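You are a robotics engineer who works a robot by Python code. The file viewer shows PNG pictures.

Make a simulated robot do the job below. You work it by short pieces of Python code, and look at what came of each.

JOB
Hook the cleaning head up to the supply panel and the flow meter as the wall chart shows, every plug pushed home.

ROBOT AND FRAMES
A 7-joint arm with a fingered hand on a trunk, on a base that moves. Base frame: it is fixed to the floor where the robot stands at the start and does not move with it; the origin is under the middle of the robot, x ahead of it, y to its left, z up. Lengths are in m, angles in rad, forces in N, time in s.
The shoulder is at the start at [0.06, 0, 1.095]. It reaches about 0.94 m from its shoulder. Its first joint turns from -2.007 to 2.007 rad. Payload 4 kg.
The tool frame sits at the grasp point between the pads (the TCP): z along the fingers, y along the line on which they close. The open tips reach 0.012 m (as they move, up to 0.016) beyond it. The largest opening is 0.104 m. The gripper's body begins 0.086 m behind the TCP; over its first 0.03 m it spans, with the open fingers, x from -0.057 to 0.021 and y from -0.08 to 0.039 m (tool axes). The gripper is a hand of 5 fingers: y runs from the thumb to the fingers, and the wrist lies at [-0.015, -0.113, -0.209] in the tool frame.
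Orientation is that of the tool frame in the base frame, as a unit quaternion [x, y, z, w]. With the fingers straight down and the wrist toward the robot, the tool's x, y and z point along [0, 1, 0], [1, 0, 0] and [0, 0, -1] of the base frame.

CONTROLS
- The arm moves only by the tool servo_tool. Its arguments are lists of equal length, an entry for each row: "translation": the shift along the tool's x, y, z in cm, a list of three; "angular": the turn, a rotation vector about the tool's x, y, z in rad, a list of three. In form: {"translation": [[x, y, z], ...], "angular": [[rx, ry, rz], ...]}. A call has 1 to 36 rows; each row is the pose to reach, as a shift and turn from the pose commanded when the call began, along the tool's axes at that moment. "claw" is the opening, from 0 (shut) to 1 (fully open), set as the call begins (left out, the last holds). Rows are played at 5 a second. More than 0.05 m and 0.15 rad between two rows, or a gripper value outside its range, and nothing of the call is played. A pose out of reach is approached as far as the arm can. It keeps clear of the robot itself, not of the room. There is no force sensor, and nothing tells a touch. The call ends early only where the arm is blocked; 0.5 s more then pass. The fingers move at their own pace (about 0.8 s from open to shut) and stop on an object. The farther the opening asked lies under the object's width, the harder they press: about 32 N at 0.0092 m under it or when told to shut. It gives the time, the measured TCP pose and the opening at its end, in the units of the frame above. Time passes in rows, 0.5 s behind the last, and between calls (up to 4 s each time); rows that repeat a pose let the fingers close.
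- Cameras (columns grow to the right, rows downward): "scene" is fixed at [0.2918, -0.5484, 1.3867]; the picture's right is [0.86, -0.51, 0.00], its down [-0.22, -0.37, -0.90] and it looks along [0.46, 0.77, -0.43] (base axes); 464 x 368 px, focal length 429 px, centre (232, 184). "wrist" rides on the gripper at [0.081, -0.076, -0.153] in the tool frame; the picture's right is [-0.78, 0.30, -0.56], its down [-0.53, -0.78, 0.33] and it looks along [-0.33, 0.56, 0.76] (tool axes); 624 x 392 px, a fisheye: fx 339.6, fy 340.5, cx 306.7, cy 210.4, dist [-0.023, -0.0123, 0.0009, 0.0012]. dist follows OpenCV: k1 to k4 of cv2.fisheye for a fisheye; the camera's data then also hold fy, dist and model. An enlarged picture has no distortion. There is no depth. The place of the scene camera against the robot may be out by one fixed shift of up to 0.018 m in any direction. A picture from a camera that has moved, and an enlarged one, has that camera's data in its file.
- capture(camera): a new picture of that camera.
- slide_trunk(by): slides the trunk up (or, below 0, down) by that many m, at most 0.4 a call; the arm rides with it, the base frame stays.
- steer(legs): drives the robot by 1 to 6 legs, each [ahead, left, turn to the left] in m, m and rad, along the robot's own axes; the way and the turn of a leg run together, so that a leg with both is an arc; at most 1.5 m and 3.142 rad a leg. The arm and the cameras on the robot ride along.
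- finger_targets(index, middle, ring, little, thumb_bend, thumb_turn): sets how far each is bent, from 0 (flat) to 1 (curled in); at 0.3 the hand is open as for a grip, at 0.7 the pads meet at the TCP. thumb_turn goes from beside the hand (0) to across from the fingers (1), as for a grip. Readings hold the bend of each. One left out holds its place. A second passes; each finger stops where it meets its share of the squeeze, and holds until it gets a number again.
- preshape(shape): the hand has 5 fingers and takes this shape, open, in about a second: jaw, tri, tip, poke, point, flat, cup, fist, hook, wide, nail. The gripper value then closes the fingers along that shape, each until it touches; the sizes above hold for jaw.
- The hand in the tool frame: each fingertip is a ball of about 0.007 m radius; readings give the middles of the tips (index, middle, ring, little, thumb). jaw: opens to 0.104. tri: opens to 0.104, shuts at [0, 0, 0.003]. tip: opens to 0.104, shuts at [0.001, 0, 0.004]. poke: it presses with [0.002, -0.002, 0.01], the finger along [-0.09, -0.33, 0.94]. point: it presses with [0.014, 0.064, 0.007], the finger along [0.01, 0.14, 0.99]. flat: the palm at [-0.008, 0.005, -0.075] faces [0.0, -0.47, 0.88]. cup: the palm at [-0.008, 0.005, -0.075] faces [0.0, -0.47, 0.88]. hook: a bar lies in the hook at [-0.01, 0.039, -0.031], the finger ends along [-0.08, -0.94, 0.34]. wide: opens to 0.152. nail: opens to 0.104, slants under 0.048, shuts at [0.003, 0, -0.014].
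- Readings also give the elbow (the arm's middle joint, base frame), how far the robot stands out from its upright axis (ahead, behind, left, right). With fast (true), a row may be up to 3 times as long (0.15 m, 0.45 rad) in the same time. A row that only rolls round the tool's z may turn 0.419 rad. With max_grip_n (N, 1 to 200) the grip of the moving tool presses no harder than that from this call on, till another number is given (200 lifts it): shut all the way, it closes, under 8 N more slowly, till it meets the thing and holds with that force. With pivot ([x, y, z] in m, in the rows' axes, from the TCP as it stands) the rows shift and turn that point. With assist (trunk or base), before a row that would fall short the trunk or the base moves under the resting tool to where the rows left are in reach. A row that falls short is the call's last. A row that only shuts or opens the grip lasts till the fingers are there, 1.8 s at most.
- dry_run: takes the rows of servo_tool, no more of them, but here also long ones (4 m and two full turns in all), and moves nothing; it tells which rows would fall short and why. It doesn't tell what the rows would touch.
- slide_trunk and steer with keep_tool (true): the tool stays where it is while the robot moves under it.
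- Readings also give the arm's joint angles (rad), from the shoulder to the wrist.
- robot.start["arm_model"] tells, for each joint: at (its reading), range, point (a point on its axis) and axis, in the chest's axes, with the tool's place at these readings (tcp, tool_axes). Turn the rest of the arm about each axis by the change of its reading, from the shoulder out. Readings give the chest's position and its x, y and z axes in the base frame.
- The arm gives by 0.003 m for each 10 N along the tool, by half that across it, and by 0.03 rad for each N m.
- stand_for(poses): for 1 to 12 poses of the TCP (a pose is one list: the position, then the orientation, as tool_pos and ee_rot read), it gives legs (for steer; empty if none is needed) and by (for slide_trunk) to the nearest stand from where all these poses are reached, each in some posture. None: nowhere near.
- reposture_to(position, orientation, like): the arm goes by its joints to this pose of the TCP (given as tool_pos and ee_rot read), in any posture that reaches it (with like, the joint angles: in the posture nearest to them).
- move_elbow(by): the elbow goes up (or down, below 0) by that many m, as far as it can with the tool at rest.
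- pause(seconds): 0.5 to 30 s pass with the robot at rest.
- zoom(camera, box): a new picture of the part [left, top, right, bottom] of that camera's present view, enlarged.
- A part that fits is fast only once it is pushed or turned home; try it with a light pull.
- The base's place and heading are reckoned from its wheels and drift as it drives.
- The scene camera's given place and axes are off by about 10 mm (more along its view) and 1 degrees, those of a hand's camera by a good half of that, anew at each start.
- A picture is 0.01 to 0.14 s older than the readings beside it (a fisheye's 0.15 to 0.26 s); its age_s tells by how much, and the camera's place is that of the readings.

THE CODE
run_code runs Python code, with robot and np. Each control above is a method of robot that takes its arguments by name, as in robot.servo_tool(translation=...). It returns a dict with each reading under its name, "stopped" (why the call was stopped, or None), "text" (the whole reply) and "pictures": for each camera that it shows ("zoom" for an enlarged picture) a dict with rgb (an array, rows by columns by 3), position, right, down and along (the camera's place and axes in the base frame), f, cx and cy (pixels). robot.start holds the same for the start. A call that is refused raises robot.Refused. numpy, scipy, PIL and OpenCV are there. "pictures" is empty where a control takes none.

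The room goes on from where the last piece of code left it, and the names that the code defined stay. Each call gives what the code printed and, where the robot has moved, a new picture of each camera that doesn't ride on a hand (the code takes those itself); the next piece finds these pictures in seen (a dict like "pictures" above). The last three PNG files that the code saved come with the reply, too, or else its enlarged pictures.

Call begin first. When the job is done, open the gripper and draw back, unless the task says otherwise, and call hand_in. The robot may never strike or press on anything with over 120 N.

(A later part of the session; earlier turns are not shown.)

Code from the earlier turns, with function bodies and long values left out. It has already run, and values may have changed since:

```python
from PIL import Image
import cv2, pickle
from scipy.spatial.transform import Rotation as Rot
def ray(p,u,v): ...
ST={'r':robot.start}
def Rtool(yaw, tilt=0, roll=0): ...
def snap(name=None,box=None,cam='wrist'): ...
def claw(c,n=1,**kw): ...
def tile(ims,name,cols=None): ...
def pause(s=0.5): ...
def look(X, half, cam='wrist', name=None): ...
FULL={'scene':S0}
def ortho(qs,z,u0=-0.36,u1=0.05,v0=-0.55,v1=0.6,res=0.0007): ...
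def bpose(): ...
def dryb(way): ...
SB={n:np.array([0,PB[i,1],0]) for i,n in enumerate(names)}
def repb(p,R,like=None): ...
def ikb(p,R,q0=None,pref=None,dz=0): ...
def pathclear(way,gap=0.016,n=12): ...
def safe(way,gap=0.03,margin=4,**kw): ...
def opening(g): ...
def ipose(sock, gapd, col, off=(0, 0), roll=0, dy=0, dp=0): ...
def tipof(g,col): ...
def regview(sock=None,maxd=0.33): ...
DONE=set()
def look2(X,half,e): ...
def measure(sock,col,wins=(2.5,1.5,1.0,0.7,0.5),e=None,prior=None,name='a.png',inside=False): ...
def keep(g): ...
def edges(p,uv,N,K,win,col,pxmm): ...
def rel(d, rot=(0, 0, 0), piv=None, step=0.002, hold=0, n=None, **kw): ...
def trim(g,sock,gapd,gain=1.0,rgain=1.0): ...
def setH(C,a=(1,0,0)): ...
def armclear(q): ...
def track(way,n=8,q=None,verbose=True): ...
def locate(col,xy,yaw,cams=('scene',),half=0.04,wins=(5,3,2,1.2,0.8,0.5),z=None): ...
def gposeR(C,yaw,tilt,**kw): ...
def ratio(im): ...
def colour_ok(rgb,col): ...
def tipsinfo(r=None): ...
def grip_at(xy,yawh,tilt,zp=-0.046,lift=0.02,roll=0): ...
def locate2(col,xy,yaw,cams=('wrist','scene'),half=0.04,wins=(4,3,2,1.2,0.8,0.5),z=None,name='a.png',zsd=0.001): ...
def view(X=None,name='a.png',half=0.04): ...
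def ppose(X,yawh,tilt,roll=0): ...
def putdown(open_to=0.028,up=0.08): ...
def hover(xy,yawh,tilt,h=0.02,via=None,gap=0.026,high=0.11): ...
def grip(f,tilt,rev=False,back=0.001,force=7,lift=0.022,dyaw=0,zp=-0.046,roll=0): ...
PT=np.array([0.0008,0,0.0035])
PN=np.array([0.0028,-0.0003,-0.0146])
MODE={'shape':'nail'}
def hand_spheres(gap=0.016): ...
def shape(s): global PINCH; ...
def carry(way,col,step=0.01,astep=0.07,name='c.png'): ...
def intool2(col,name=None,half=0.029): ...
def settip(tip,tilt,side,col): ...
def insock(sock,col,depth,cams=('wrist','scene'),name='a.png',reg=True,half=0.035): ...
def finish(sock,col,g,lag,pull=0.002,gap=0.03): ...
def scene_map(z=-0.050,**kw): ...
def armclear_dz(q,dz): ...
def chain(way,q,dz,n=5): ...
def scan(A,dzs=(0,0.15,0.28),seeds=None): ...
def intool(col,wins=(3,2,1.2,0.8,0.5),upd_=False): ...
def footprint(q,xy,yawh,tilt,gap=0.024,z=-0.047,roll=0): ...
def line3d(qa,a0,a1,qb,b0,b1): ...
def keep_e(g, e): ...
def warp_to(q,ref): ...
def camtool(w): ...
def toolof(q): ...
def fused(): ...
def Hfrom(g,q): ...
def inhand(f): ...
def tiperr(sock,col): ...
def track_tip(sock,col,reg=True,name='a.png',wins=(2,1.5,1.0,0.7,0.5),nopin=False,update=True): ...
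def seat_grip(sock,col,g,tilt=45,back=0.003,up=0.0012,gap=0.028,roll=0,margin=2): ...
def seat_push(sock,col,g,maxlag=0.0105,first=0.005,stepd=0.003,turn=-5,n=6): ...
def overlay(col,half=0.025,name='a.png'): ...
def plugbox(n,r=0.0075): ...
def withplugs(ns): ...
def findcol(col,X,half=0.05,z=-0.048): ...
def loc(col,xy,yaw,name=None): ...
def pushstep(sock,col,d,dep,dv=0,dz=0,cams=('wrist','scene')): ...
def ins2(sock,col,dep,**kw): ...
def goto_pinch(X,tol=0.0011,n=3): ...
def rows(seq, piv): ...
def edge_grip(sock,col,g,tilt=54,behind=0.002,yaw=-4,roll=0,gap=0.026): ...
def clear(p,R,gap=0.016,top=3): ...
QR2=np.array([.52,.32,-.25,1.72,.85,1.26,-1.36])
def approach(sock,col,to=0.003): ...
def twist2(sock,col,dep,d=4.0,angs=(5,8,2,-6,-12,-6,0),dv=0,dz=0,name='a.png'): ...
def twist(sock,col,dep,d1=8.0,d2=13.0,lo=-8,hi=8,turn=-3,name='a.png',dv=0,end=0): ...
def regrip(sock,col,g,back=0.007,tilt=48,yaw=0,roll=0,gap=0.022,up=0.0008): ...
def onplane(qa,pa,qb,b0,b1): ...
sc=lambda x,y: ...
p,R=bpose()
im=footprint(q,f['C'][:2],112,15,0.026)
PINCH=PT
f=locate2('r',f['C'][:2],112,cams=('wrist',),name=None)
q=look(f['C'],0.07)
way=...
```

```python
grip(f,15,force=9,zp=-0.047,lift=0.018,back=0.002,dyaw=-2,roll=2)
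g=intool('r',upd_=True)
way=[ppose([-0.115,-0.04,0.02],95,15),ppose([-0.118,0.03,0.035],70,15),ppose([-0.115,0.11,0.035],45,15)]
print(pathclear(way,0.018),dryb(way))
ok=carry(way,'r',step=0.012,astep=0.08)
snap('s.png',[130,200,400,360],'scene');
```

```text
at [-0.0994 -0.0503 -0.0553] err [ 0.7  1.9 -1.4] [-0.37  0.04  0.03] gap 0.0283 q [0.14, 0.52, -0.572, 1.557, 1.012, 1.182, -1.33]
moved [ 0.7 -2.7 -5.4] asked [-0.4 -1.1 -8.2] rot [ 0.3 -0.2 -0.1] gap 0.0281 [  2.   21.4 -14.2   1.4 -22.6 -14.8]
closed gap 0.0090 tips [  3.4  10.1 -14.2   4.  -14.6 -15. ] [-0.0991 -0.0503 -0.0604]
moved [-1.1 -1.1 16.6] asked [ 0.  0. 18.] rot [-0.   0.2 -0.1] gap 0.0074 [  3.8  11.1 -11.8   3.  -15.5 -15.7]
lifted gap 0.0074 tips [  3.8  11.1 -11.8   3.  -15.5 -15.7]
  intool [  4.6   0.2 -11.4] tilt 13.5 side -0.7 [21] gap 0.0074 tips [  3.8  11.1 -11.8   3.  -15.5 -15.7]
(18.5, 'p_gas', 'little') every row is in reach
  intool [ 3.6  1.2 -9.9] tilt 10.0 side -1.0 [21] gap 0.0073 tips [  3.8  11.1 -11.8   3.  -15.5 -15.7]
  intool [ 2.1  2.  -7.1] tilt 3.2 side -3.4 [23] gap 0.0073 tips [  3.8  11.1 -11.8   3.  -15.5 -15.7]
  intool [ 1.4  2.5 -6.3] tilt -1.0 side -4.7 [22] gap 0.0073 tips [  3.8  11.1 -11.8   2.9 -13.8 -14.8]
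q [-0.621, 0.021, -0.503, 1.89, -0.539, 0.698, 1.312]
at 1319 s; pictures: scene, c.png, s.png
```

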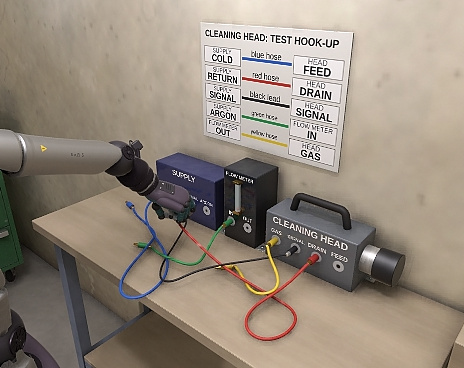

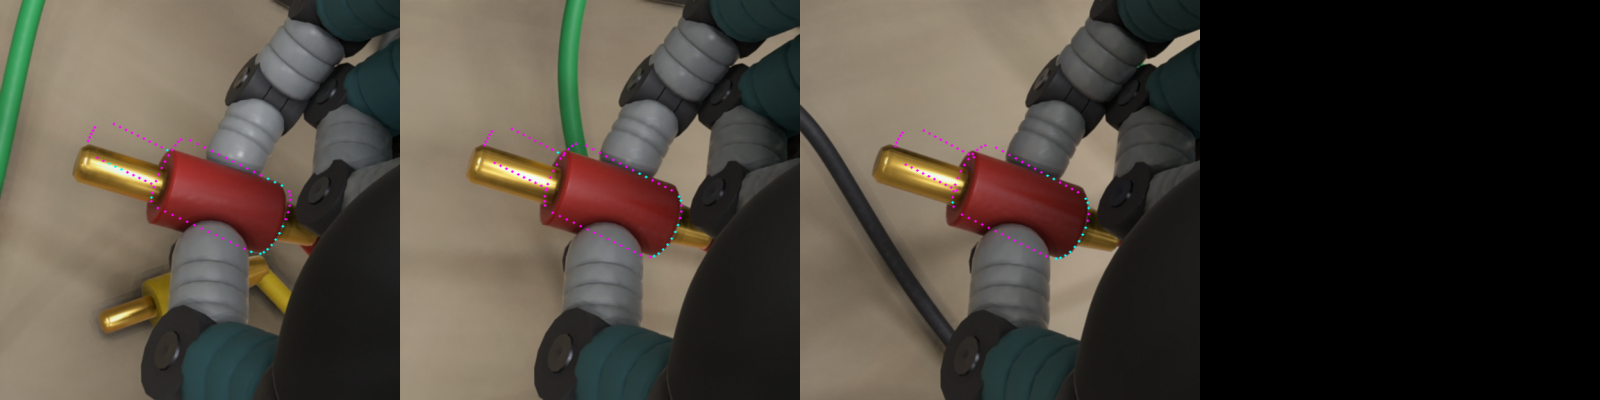

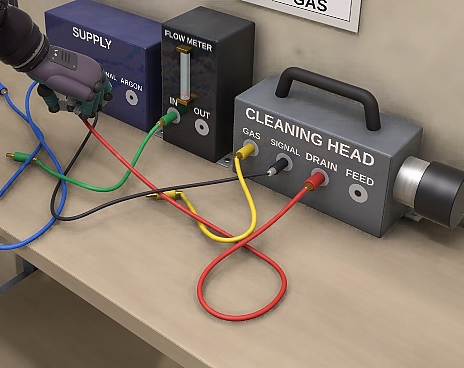

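```python
settip([35,-6,-5],10,-7,'r'); g=intool('r',upd_=True)
way=[ppose([-0.10,0.18,0.025],15,15),ppose([-0.09,0.22,0.008],-22,15)]
print(pathclear(way,0.018),dryb(way))
ok=carry(way,'r',step=0.012,astep=0.08)
if ok: g=measure('ret','r',name='a.png',wins=(3,2,1.5,1.0,0.7,0.5))
snap('s.png',[130,200,400,360],'scene');
```

```text
intool [ 4.  -0.5 -9.8] tilt 6.9 side -10.7 [63] gap 0.0073 tips [  3.8  11.1 -11.8   2.9 -13.8 -14.8]
(38.7, 'p_cold', 'thumb') every row is in reach
  intool [  4.5  -1.  -10.7] tilt 11.0 side -9.6 [64] gap 0.0073 tips [  3.8  11.1 -11.8   2.9 -13.8 -14.8]
  intool [  4.6  -0.9 -10.6] tilt 10.4 side -9.9 [63] gap 0.0073 tips [  3.8  11.1 -11.8   2.9 -13.8 -14.8]
q [-0.836, 0.637, -0.565, 1.244, -0.311, 1.607, 2.395]
reg ['ret', 'argon'] [-0.29 -0.63 -0.23  0.03  0.34 -1.37] 0.03
tip-socket mm [-56.11 -11.86   7.81] yaw,pitch [-11.8   6. ] [61, 24] sd [0.05 0.06 0.14] [0.2 0.3] | in hand [  4.4  -0.6 -11. ] 9.2 -10.3
at 1324 s; pictures: scene, c.png, a.png, s.png
```

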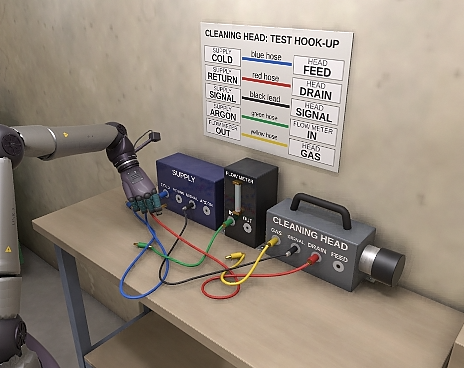

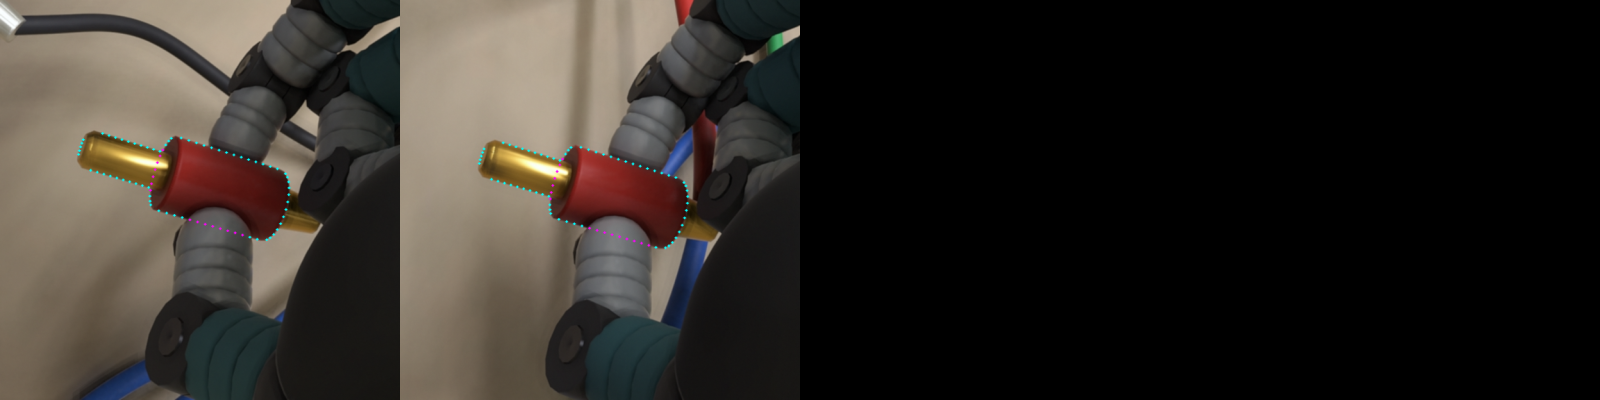

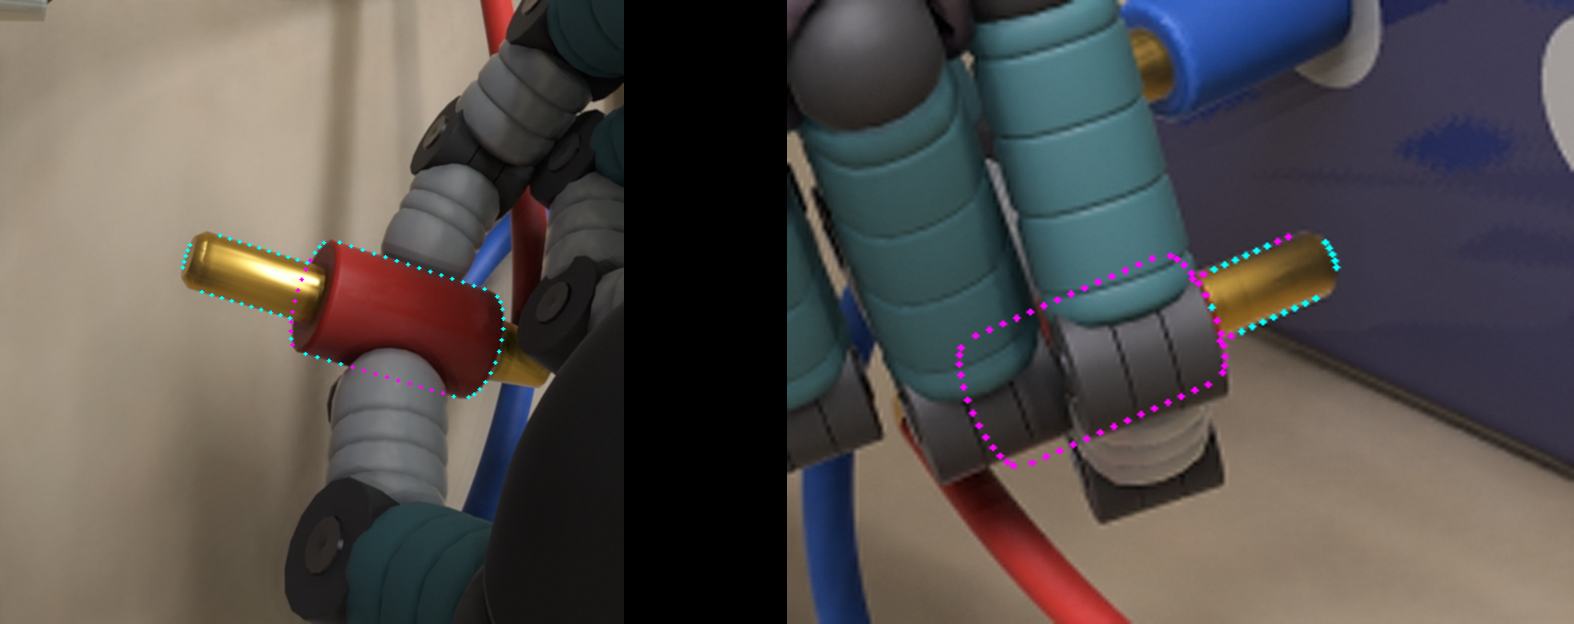

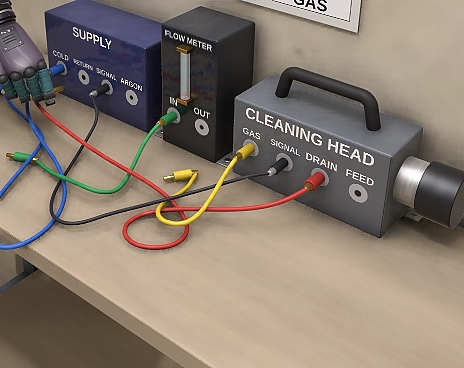

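```python
Hfrom(g,g['ims'][0])
for gd in (0.03,0.004,-0.010): print(clear(*ipose('ret',gd,'r',roll=0,dp=2,dy=2),0.018,3))
A=ipose('ret',0.004,'r',dp=2,dy=2); print(dryb([A])); track([A])
safe([ipose('ret',0.028,'r',dp=2,dy=2)],step=0.007,astep=0.06,gap=0.018); pause(0.6)
g=intool2('r'); t2=track_tip('ret','r'); t=tiperr('ret','r')
```

```text
H [  4.9  -1.2 -11.1] 9.1 -10.4
[(19.5, 'p_cold', 'thumb'), (26.6, 'p_ssig', 'index'), (42.2, 'p_ssig', 'mid')]
[(6.6, 'p_cold', 'thumb'), (7.5, 'p_ssig', 'index'), (19.2, 'p_ssig', 'mid')]
[(4.3, 'p_ssig', 'index'), (4.5, 'p_cold', 'thumb'), (10.4, 'p_ssig', 'mid')]
every row is in reach
[-0.73  0.71 -0.51  1.12 -0.33  1.53  2.13] 0.0 (68, 'supply', 'fore')
at [-0.0622  0.2237 -0.0136] err [-0.8  0.3 -0.7] [0.18 0.17 0.43] gap 0.0073 q [-0.782, 0.637, -0.515, 1.23, -0.344, 1.497, 2.155]
  intool [  4.2  -0.9 -10.4] tilt 6.3 side -11.8 tip [34.1 -7.1 -7.1] [56, 58]
no socket seen
tip-socket [-30.1  -0.5  -1.9] shift in hand [-0.7 -0.1 -0. ] yaw,pitch [2.6 1.6] [57] gap 0.0076 tips [  3.8  11.1 -11.8   3.4 -15.1 -15.2]
  tip by readings [-29.8  -0.1  -1.5] yaw,pitch [2.6 1.6]
at 1326 s; pictures: scene, a.png
```

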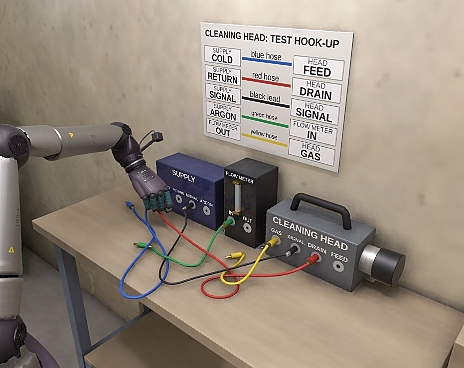

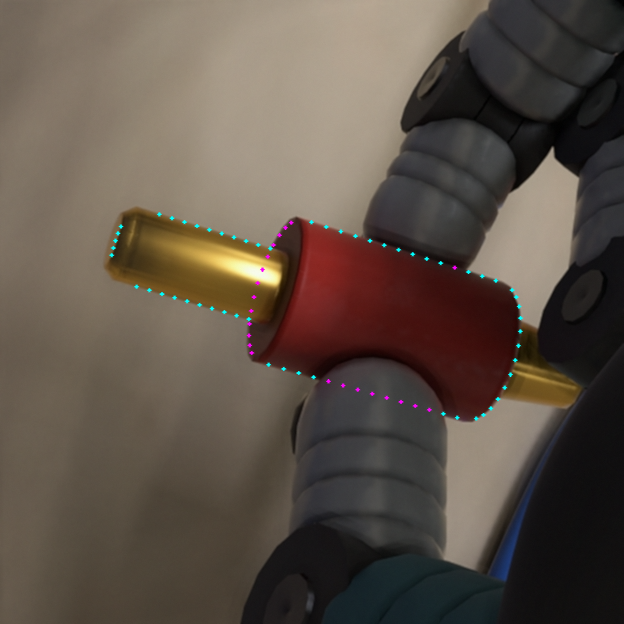

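```python
t=approach('ret','r')
q=overlay('r',half=0.035,name='b.png')
rel([0.005-t[0],0,0],step=0.001); pause(0.6); t=tiperr('ret','r'); print(tipsinfo())
q=overlay('r',half=0.04)
```

```text
tip by readings [-29.8  -0.1  -1.5] yaw,pitch [2.6 1.6]
moved [24.6  0.7  0.6] asked [25.8  0.1  1.1] rot [0. 0. 0.] gap 0.0076 [  3.8  11.1 -11.8   3.4 -15.1 -15.2]
  tip by readings [-4.3  0.4  0.4] yaw,pitch [2.5 1.7]
tip px [173.7874 236.9107] px/mm 8.199232876974667
moved [ 8.8 -0.8  0.5] asked [9.3 0.  0. ] rot [-0.  -0.1 -0. ] gap 0.0077 [  2.3  11.2 -12.    3.4 -15.1 -15.2]
  tip by readings [4.2 0.8 0.6] yaw,pitch [2.5 1.7]
gap 0.0077 tips [  2.3  11.2 -12.    3.4 -15.1 -15.2]
tip px [189.5727 256.2389] px/mm 7.114048949343482
at 1332 s; pictures: scene, b.png, a.png
```

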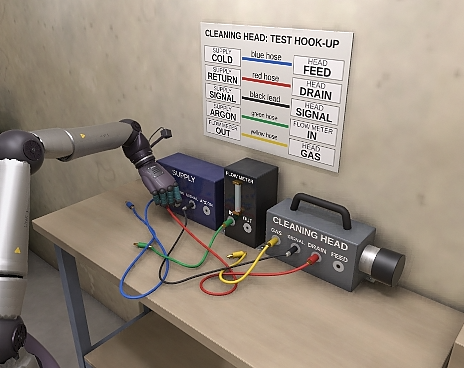

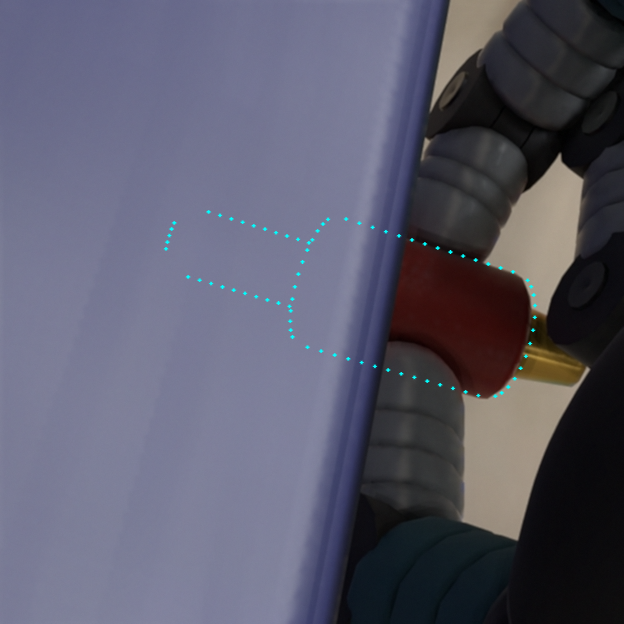

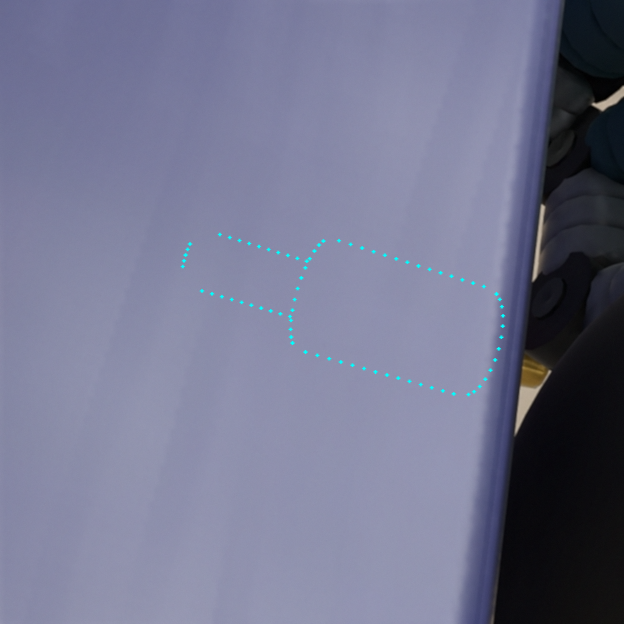

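```python
rel([0.0075,0,0.0003],step=0.001); pause(0.6); t=tiperr('ret','r'); print(tipsinfo())
p,R=fused(); print(clear(p,R,0.018,3))
rel([-0.0007,0,0],n=1)
claw(opening(0.0225),4,max_grip_n=200); rel([-0.006,0,0.04],step=0.006); pause(0.5)
qb=look(SB['ret']+[-0.02,0,0.0],0.06,'scene'); Image.fromarray(qb['rgb']).save('a.png')
```

```text
moved [ 9.   0.5 -0.4] asked [7.5 0.  0.3] rot [0.  0.1 0. ] gap 0.0072 [  2.3  11.2 -12.    3.3 -14.3 -15. ]
  tip by readings [11.2 -0.1  1.2] yaw,pitch [2.6 1.6]
gap 0.0072 tips [  2.3  11.2 -12.    3.3 -14.3 -15. ]
[(4.5, 'p_ssig', 'index'), (5.4, 'p_cold', 'thumb'), (9.7, 'supply', 'thumb')]
moved [0. 0. 0.] asked [-0.7  0.   0. ] rot [0. 0. 0.] gap 0.0072 [  2.3  11.2 -12.    3.3 -14.3 -15. ]
moved [-6.4 -0.2 40.5] asked [-6.  0. 40.] rot [-0.  -0.1 -0. ] gap 0.0228 [  1.8  19.1 -13.4   2.  -18.7 -15.2]
at 1339 s; pictures: scene, a.png
```

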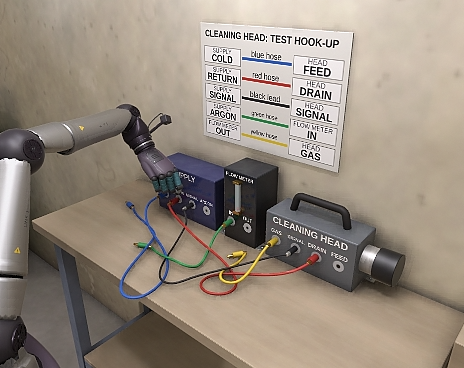

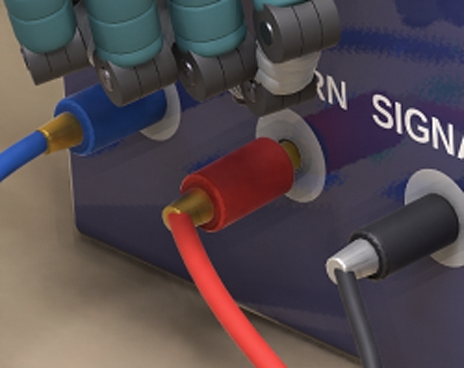

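```python
safe([(np.array([-0.065,0.225,0.07]),Rtool(-5,20)),(np.array([-0.11,0.25,0.11]),Rtool(0,35))],step=0.015,gap=0.024)
shape('tip'); claw(opening(0.027),4,max_grip_n=200)
g=insock('ret','r',0.011,name='b.png')
for rl in (-10,0,8):
    R1=Rot.from_rotvec([np.radians(rl),0,0]).as_matrix()@Rtool(-6,46); print(rl,clear(SB['ret']+[-0.015,0,0]-R1@PINCH,R1,0.014,4))
g['C'][1:]=SB['ret'][1:]+(g['C']-SB['ret'])[1:]*0.5
seat_grip('ret','r',g,back=0.006,up=0.0005,gap=0.027,tilt=46)
PS={'lag':0}
g=twist('ret','r',0.015,lo=-9,hi=4,d1=8,d2=12.5,turn=-5,dv=0.3)
```

```text
at [-0.1101  0.2501  0.1065] err [-0.1  0.1 -3.5] [0.09 0.1  0.12] gap 0.0229 q [-1.145, 0.267, -0.592, 1.503, -0.717, 1.388, 2.478]
reg ['argon'] [ 0.39  0.3   0.09  0.27 -0.49  0.47] 0.01
ret depth 10.98 of 17.7 off [-1.3 -0.4] yaw,pitch [3.1 0.8] [47, 47]
-10 [(7.8, 'supply', 'thumb'), (9.1, 'supply', 'index'), (13.4, 'p_cold', 'thumb'), (19.9, 'p_ssig', 'mid')]
0 [(7.8, 'supply', 'thumb'), (9.1, 'supply', 'index'), (15.0, 'p_ssig', 'mid'), (18.1, 'p_ssig', 'index')]
8 [(7.8, 'supply', 'thumb'), (9.1, 'supply', 'index'), (12.1, 'p_ssig', 'mid'), (14.4, 'p_ssig', 'index')]
moved [  0.4   1.2 -10.4] asked [ 1.1  0.2 -9.7] rot [-0.  -0.1 -0. ] gap 0.0244 [  1.   20.6   3.8  -0.9 -20.9   2.2]
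moved [0.  0.1 0. ] asked [ 0.6  0.4 -1.1] rot [0. 0. 0.] gap 0.0244 [  1.   20.6   3.8  -0.9 -20.9   2.2]
pinch-plug [-6.4 -0.5  1. ] q [-1.037, 0.513, -0.644, 1.632, -0.822, 0.958, 2.806]
closed gap 0.0096 tips [ 11.   11.    3.7   0.6 -11.3   3.4]
moved [6.6 1.5 0.4] gap 0.0083 tips [  1.3  11.7   3.7  -3.  -11.4   2.4]
reg ['argon'] [ 0.42  0.02  0.3  -0.18 -0.41  0.27] 0.01
ret depth 13.59 of 17.7 off [-0.2  0. ] yaw,pitch [-0.1  0.6] [31]
lag 6.3 pinch [-19.6   0.4   0.1] gap 0.0083 tips [  1.3  11.7   3.7  -3.  -11.4   2.4] [-1.012, 0.576, -0.637, 1.539, -0.756, 1.044, 2.801]
at 1355 s; pictures: scene, b.png, a.png
```

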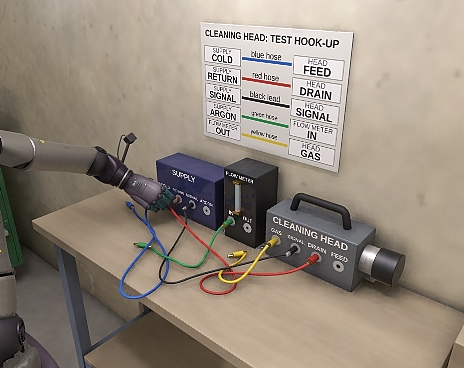

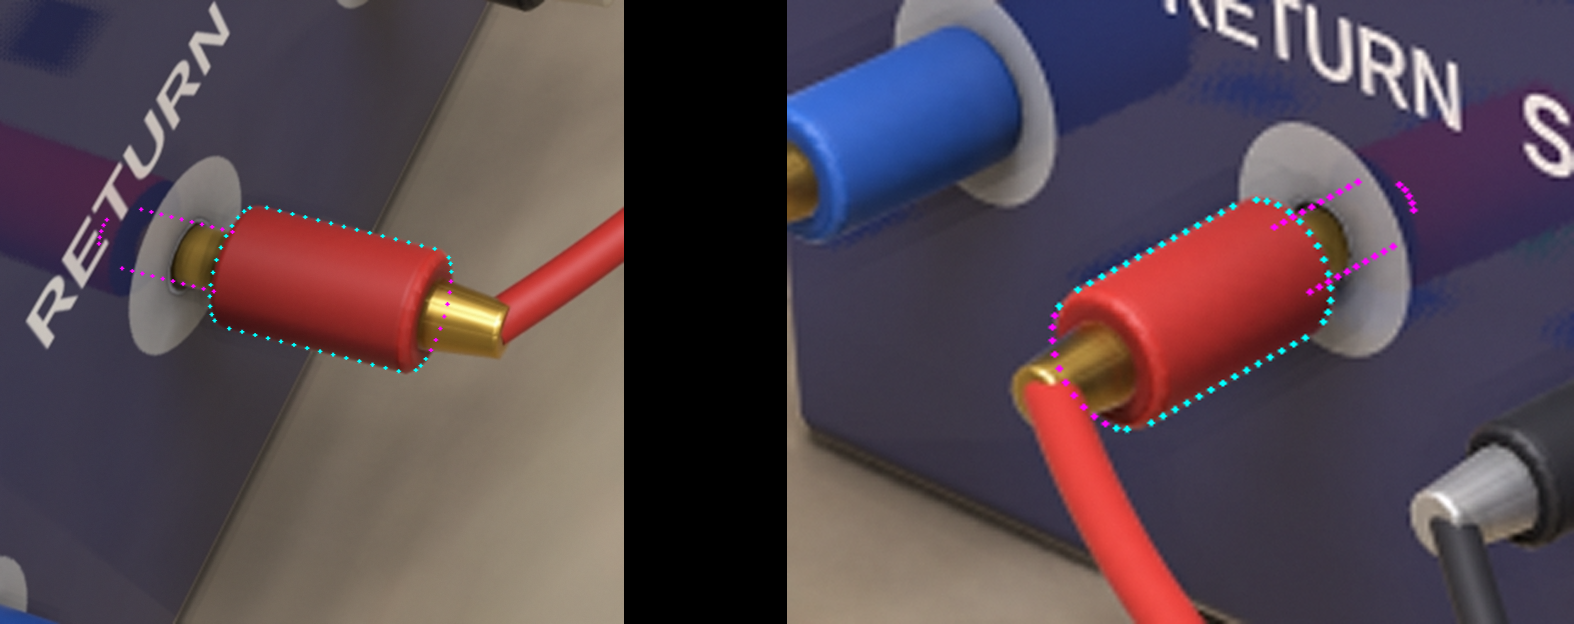

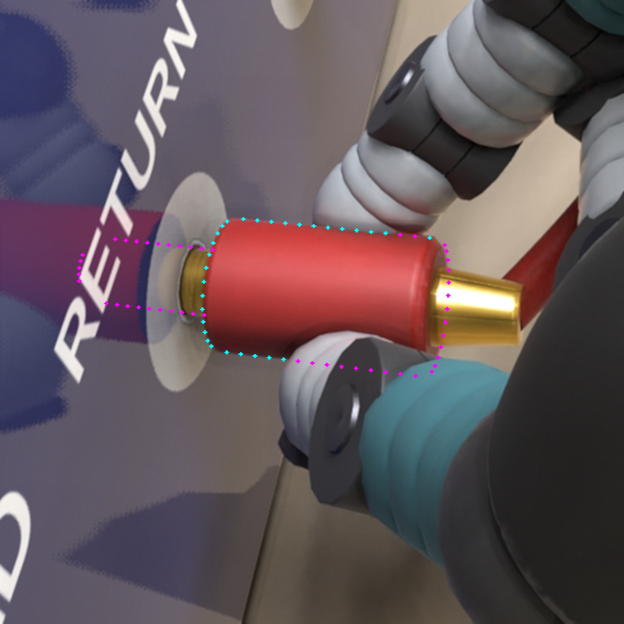

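```python
g=twist2('ret','r',0.016,d=6,angs=(2,4,-2,-8,-4,0,0),dz=0.3)
```

```text
moved [5.5 1.7 0.9] gap 0.0084 tips [  1.3  11.7   3.7   1.4 -10.3   2.2]
reg ['argon'] [-0.72  0.25 -0.82  0.65  0.81 -0.31] 0.01
ret depth 18.30 of 17.7 off [-0.2  0. ] yaw,pitch [-0. -0.] [31]
lag 6.7 pinch [-13.9   1.2   1.6] gap 0.0084 tips [  1.3  11.7   3.7   1.4 -10.3   2.2]
at 1357 s; pictures: scene, a.png
```

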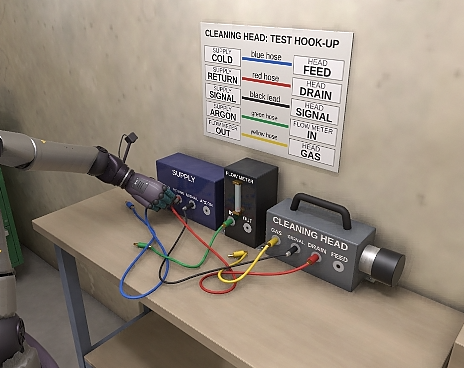

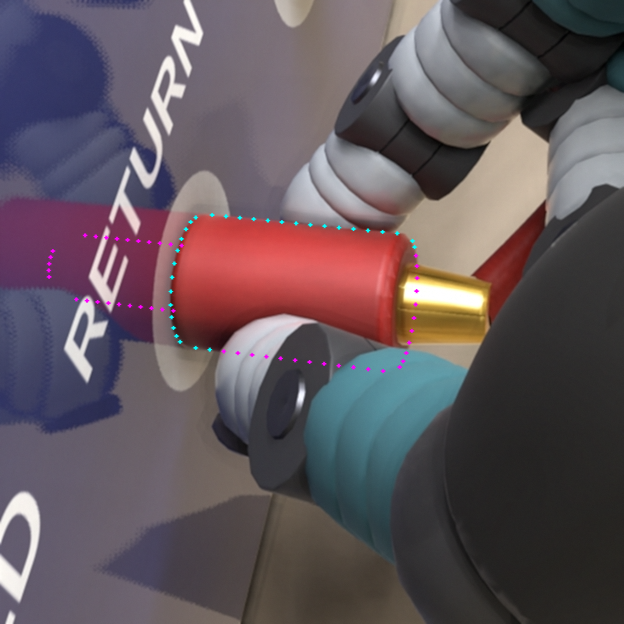

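```python
g=finish('ret','r',g,PS['lag'],gap=0.026)
safe([(np.array([-0.11,0.25,0.11]),Rtool(0,35))],step=0.02,gap=0.026); pause(0.5)
g=insock('ret','r',0.018,name=None); withplugs(DONE)
safe([ppose([-0.17,0.3,0.2],20,25)],step=0.025,gap=0.026); pause(0.5)
Image.fromarray(scene_map(v0=-0.35,v1=0.45,res=0.0006)).save('m.png')
snap('s.png',[185,225,325,320],'scene'); Image.open('s.png').resize((1160,920),Image.BICUBIC).save('s.png')
```

```text
moved [-1.8  0.2  0.7] asked [-8.7  0.   0. ] rot [-0.1 -0.3  0. ] gap 0.0084 [  1.3  11.7   3.7   3.1 -11.6   1.6]
reg ['argon'] [-0.26 -0.05 -0.14  0.06  0.23 -0.19] 0.0
ret depth 18.13 of 17.7 off [ 0.8 -0.3] yaw,pitch [-0.3  0.1] [31]
moved [-13.6  -1.5  40.9] asked [-12.   0.  40.] rot [ 0.   0.1 -0. ] gap 0.0276 [ -0.2  20.1   4.1  -0.7 -20.6   2.7]
at [-0.1094  0.2506  0.1101] err [0.6 0.6 0.1] [-0.07  0.01  0.19] gap 0.0276 q [-1.148, 0.269, -0.6, 1.494, -0.717, 1.388, 2.47]
reg ['argon'] [-0.08  0.05 -0.08  0.11  0.15 -0.01] 0.0
ret depth 18.07 of 17.7 off [-0.1 -0.1] yaw,pitch [0.1 0.4] [47, 47]
at [-0.173   0.2987  0.2036] err [-0.9 -0.6  0.8] [ 0.24 -0.12 -0.32] gap 0.0276 q [-1.225, 0.117, -0.496, 1.316, -0.698, 1.595, 2.046]
at 1367 s; pictures: scene, m.png, s.png
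```

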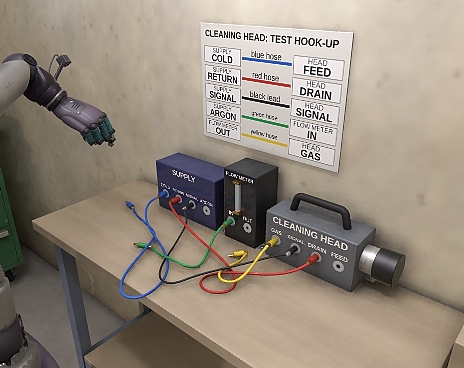

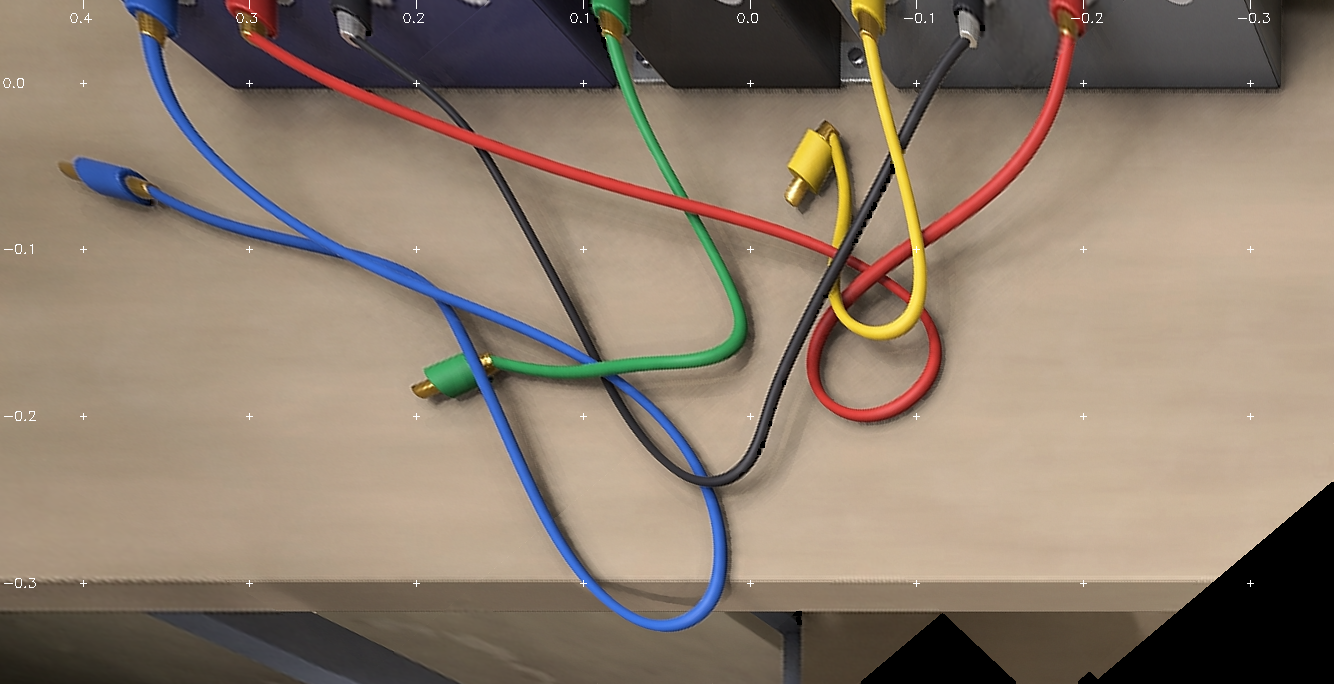

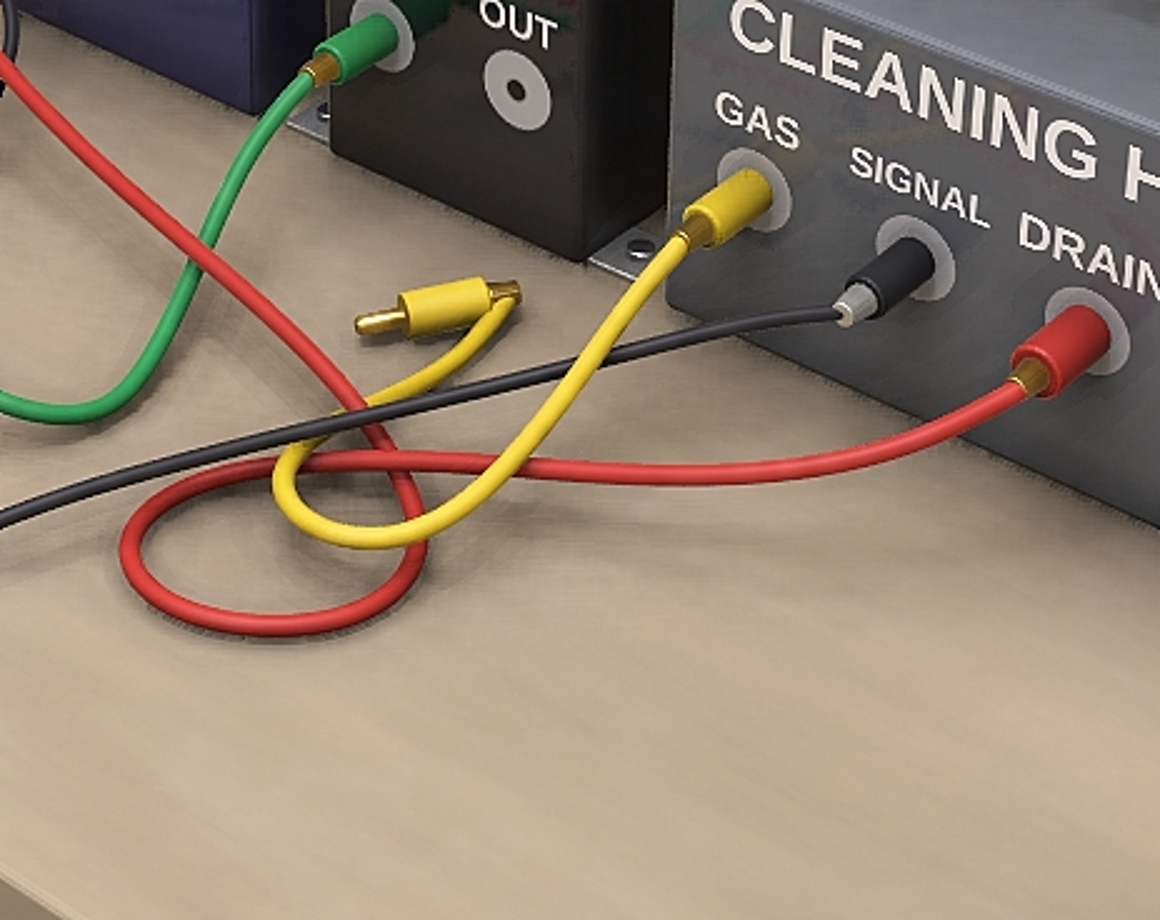

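```python
safe([ppose([-0.22,0.1,0.25],50,15)],step=0.03,gap=0.026)
B=ppose([-0.22,-0.10,0.22],90,0); ql=ikb(*B,QR2,QR2); repb(*B,like=ql[0])
safe([ppose([-0.16,-0.13,0.06],90,0)],step=0.025,gap=0.026); pause(0.6)
FULL['wrist']=snap(); qa=look([-0.14,-0.085,-0.04],0.10); qb=look([-0.14,-0.085,-0.04],0.12,'scene')
tile([qa['rgb'],cv2.resize(qb['rgb'],(787,624),interpolation=cv2.INTER_CUBIC)],'a.png'); print(ST['r']['joint angles'])
```

```text
at [-0.2208  0.098   0.255 ] err [ 0.2 -0.8  1.8] [ 0.12 -0.09  0.27] gap 0.0276 q [1.482, 0.609, 2.436, 1.478, -1.082, 1.749, 1.356]
repost None [0.6231, 0.0858, 1.0568] [0.508, -0.033, -0.202, 1.323, 0.408, 1.354, -0.702]
at [-0.1583 -0.1326  0.0639] err [ 1.7 -1.8  0.4] [ 0.19  0.13 -0.03] gap 0.0276 q [0.503, 0.136, -0.192, 1.609, 0.529, 0.941, -0.904]
[0.503, 0.136, -0.192, 1.609, 0.529, 0.941, -0.904]
at 1379 s; pictures: scene, a.png
```

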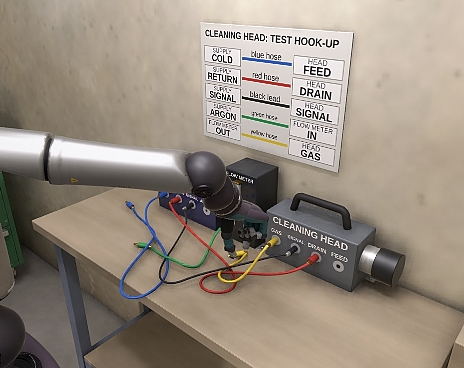

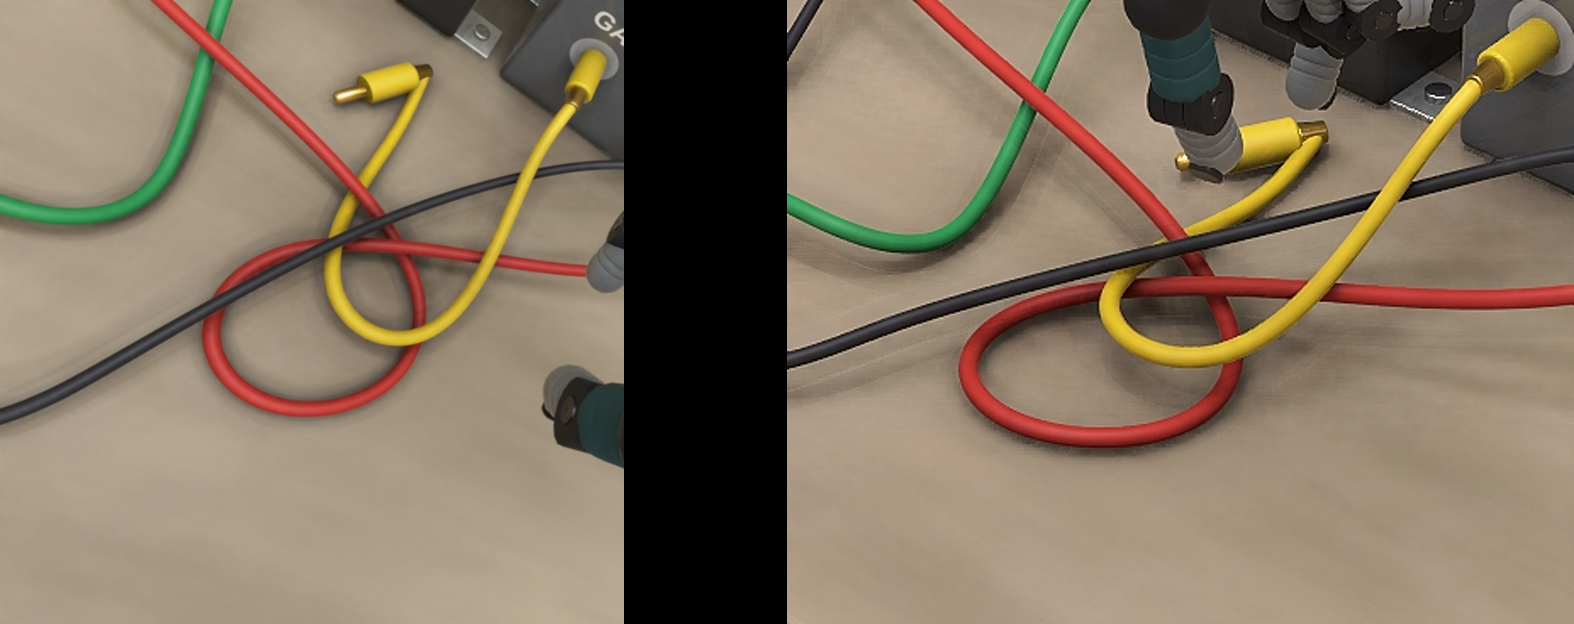

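```python
for nm,pa,b0,b1 in (('Utip',(395,339),sc(1170,356),sc(1220,356)),('Uleft',(352,322),sc(1120,330),sc(1150,350)),('Uright',(450,318),sc(1250,346),sc(1290,316)),('red front',(305,409),sc(1080,436),sc(1130,436)),('red back',(400,247),sc(1200,287),sc(1270,287)),('black',(330,243),sc(1100,267),sc(1200,242)),('gasleg',(490,255),sc(1320,283),sc(1360,230))):
    print(nm,onplane(qa,pa,qb,b0,b1))
for nm,pa in (('red right',(418,305)),('red left',(208,330))):
    O,d=ray(qa,*pa); print(nm,O+d*(-0.052-O[2])/d[2])
```

```text
Utip [-0.1607 -0.0985 -0.0364]
Uleft [-0.1632 -0.0804 -0.0339]
Uright [-0.1428 -0.1145 -0.0351]
red front [-0.1951 -0.0836 -0.0517]
red back [-0.1236 -0.0825 -0.0408]
black [-0.1394 -0.0578 -0.035 ]
gasleg [-0.1113 -0.1165 -0.0279]
red right [-0.1384 -0.1031 -0.052 ]
red left [-0.1842 -0.0396 -0.052 ]
at 1379 s; pictures: none, as the robot has not moved
```

```python
o=ortho([qa],-0.035,u0=-0.24,u1=-0.04,v0=-0.18,v1=0.02,res=0.2/800)
for pa in ((333,262),(337,300),(352,322),(372,335),(395,339),(425,334)):
    O,d=ray(qa,*pa); print(pa,(O+d*(-0.035-O[2])/d[2]))
Image.fromarray(o).save('a.png')
```

```text
(333, 262) [-0.1456 -0.0627 -0.035 ]
(337, 300) [-0.158  -0.0715 -0.035 ]
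(352, 322) [-0.1629 -0.0806 -0.035 ]
(372, 335) [-0.1638 -0.0896 -0.035 ]
(395, 339) [-0.1611 -0.0982 -0.035 ]
(425, 334) [-0.1538 -0.1081 -0.035 ]
at 1379 s; pictures: a.png
```

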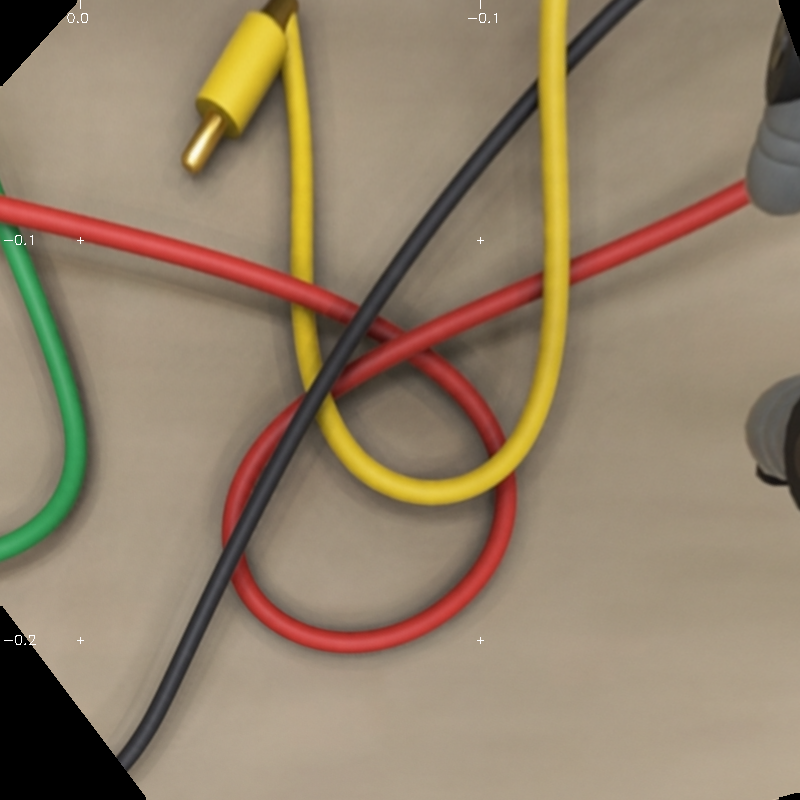

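```python
claw(opening(0.018),3)
X=np.array([-0.162,-0.079,-0.0365]); A=ppose(X,70,0)
safe([(A[0]+[0,0,0.05],A[1]),(A[0]+[0,0,0.012],A[1])],step=0.012,gap=0.018); pause(0.5)
Y=goto_pinch(X,n=2); print(Y)
FULL['wrist']=snap(); q0=look(X,0.045)
claw(0,5,max_grip_n=9); pause(0.5); print(tipsinfo())
FULL['wrist']=snap(); q1=look(X,0.045)
safe([ppose([-0.172,-0.125,-0.022],90,0)],step=0.006,astep=0.05,gap=0.008); pause(0.5); print(tipsinfo())
tile([q0['rgb'],q1['rgb']],'a.png')
snap('s.png',[185,225,325,320],'scene'); Image.open('s.png').resize((928,736),Image.BICUBIC).save('s.png')
```

```text
at [-0.164  -0.0779 -0.0203] err [-1.8  1.8  0.7] [-0.15  0.05  0.37] gap 0.0173 q [0.332, 0.061, -0.14, 1.944, 0.178, 0.501, -0.257]
moved [  3.5  -0.4 -11.1] asked [  2.1  -1.3 -11.7] rot [0. 0. 0.] gap 0.0173 [  0.4  16.3   3.8   0.  -17.2   3.9]
moved [-1.6 -1.8 -1.5] asked [-1.5 -0.8 -0.5] rot [0. 0. 0.] gap 0.0173 [  0.4  16.3   3.8   0.  -17.2   3.9]
[-0.1618 -0.0795 -0.0371]
gap 0.0002 tips [  0.7   7.6   4.6  -0.4 -10.2   5. ]
at [-0.1722 -0.1255 -0.0187] err [-0.2  0.3 -0.2] [-0.19 -0.13 -0.19] gap 0.0002 q [0.576, 0.159, -0.115, 1.827, 0.639, 0.728, -1.079]
gap 0.0002 tips [ 0.7  7.6  4.6 -0.1 -8.5  5.5]
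at 1392 s; pictures: scene, a.png, s.png
```

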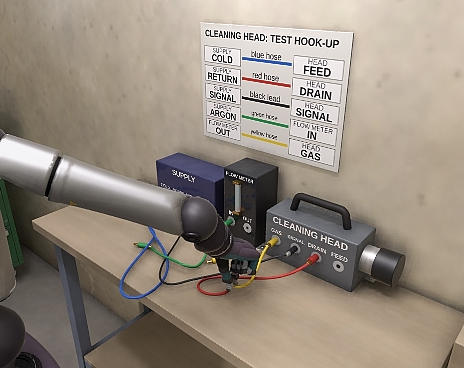

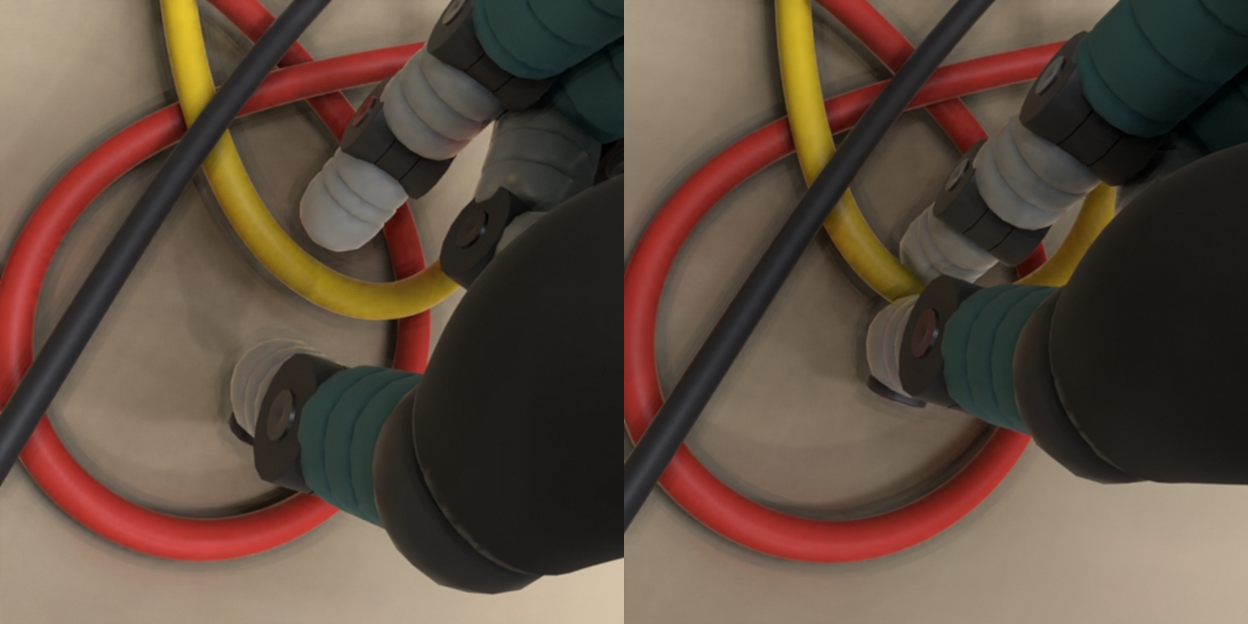

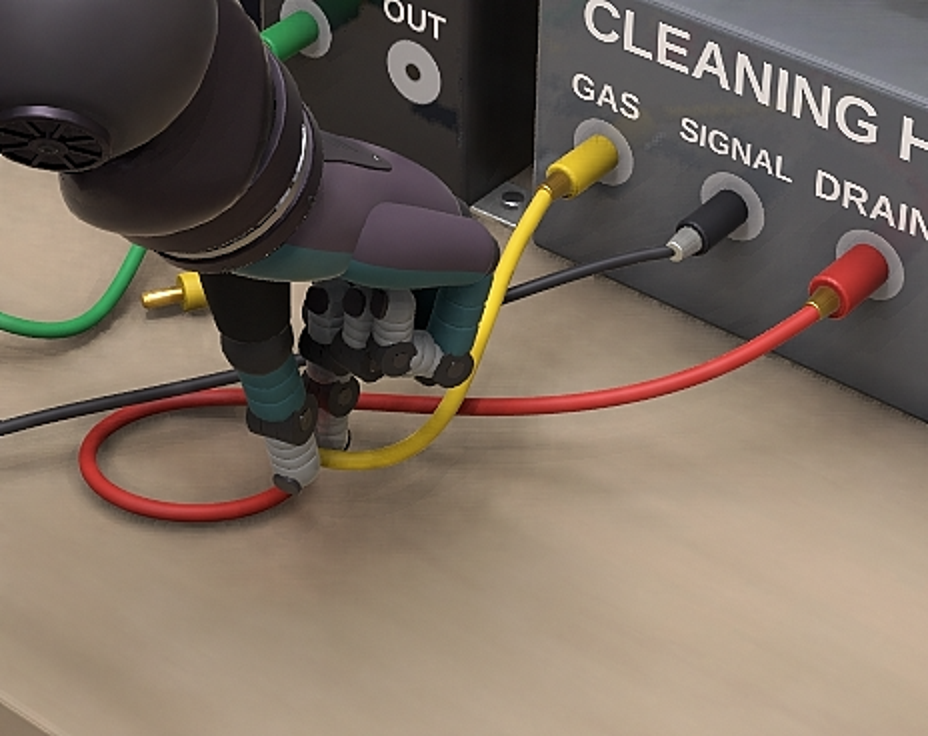

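```python
FULL['wrist']=snap(); q0=look([-0.11,-0.06,-0.045],0.08)
safe([ppose([-0.163,-0.175,-0.015],105,0)],step=0.005,astep=0.05,gap=0.008); pause(0.5); print(tipsinfo())
FULL['wrist']=snap(); q1=look([-0.12,-0.07,-0.045],0.08)
tile([q0['rgb'],q1['rgb']],'a.png')
```

```text
at [-0.1625 -0.1747 -0.0114] err [0.3 1.  0.1] [ 0.08  0.08 -0.24] gap 0.0002 q [0.71, 0.333, -0.103, 1.585, 0.716, 1.005, -1.391]
gap 0.0002 tips [ 0.7  7.6  4.6  0.5 -9.4  5.4]
at 1396 s; pictures: scene, a.png
```

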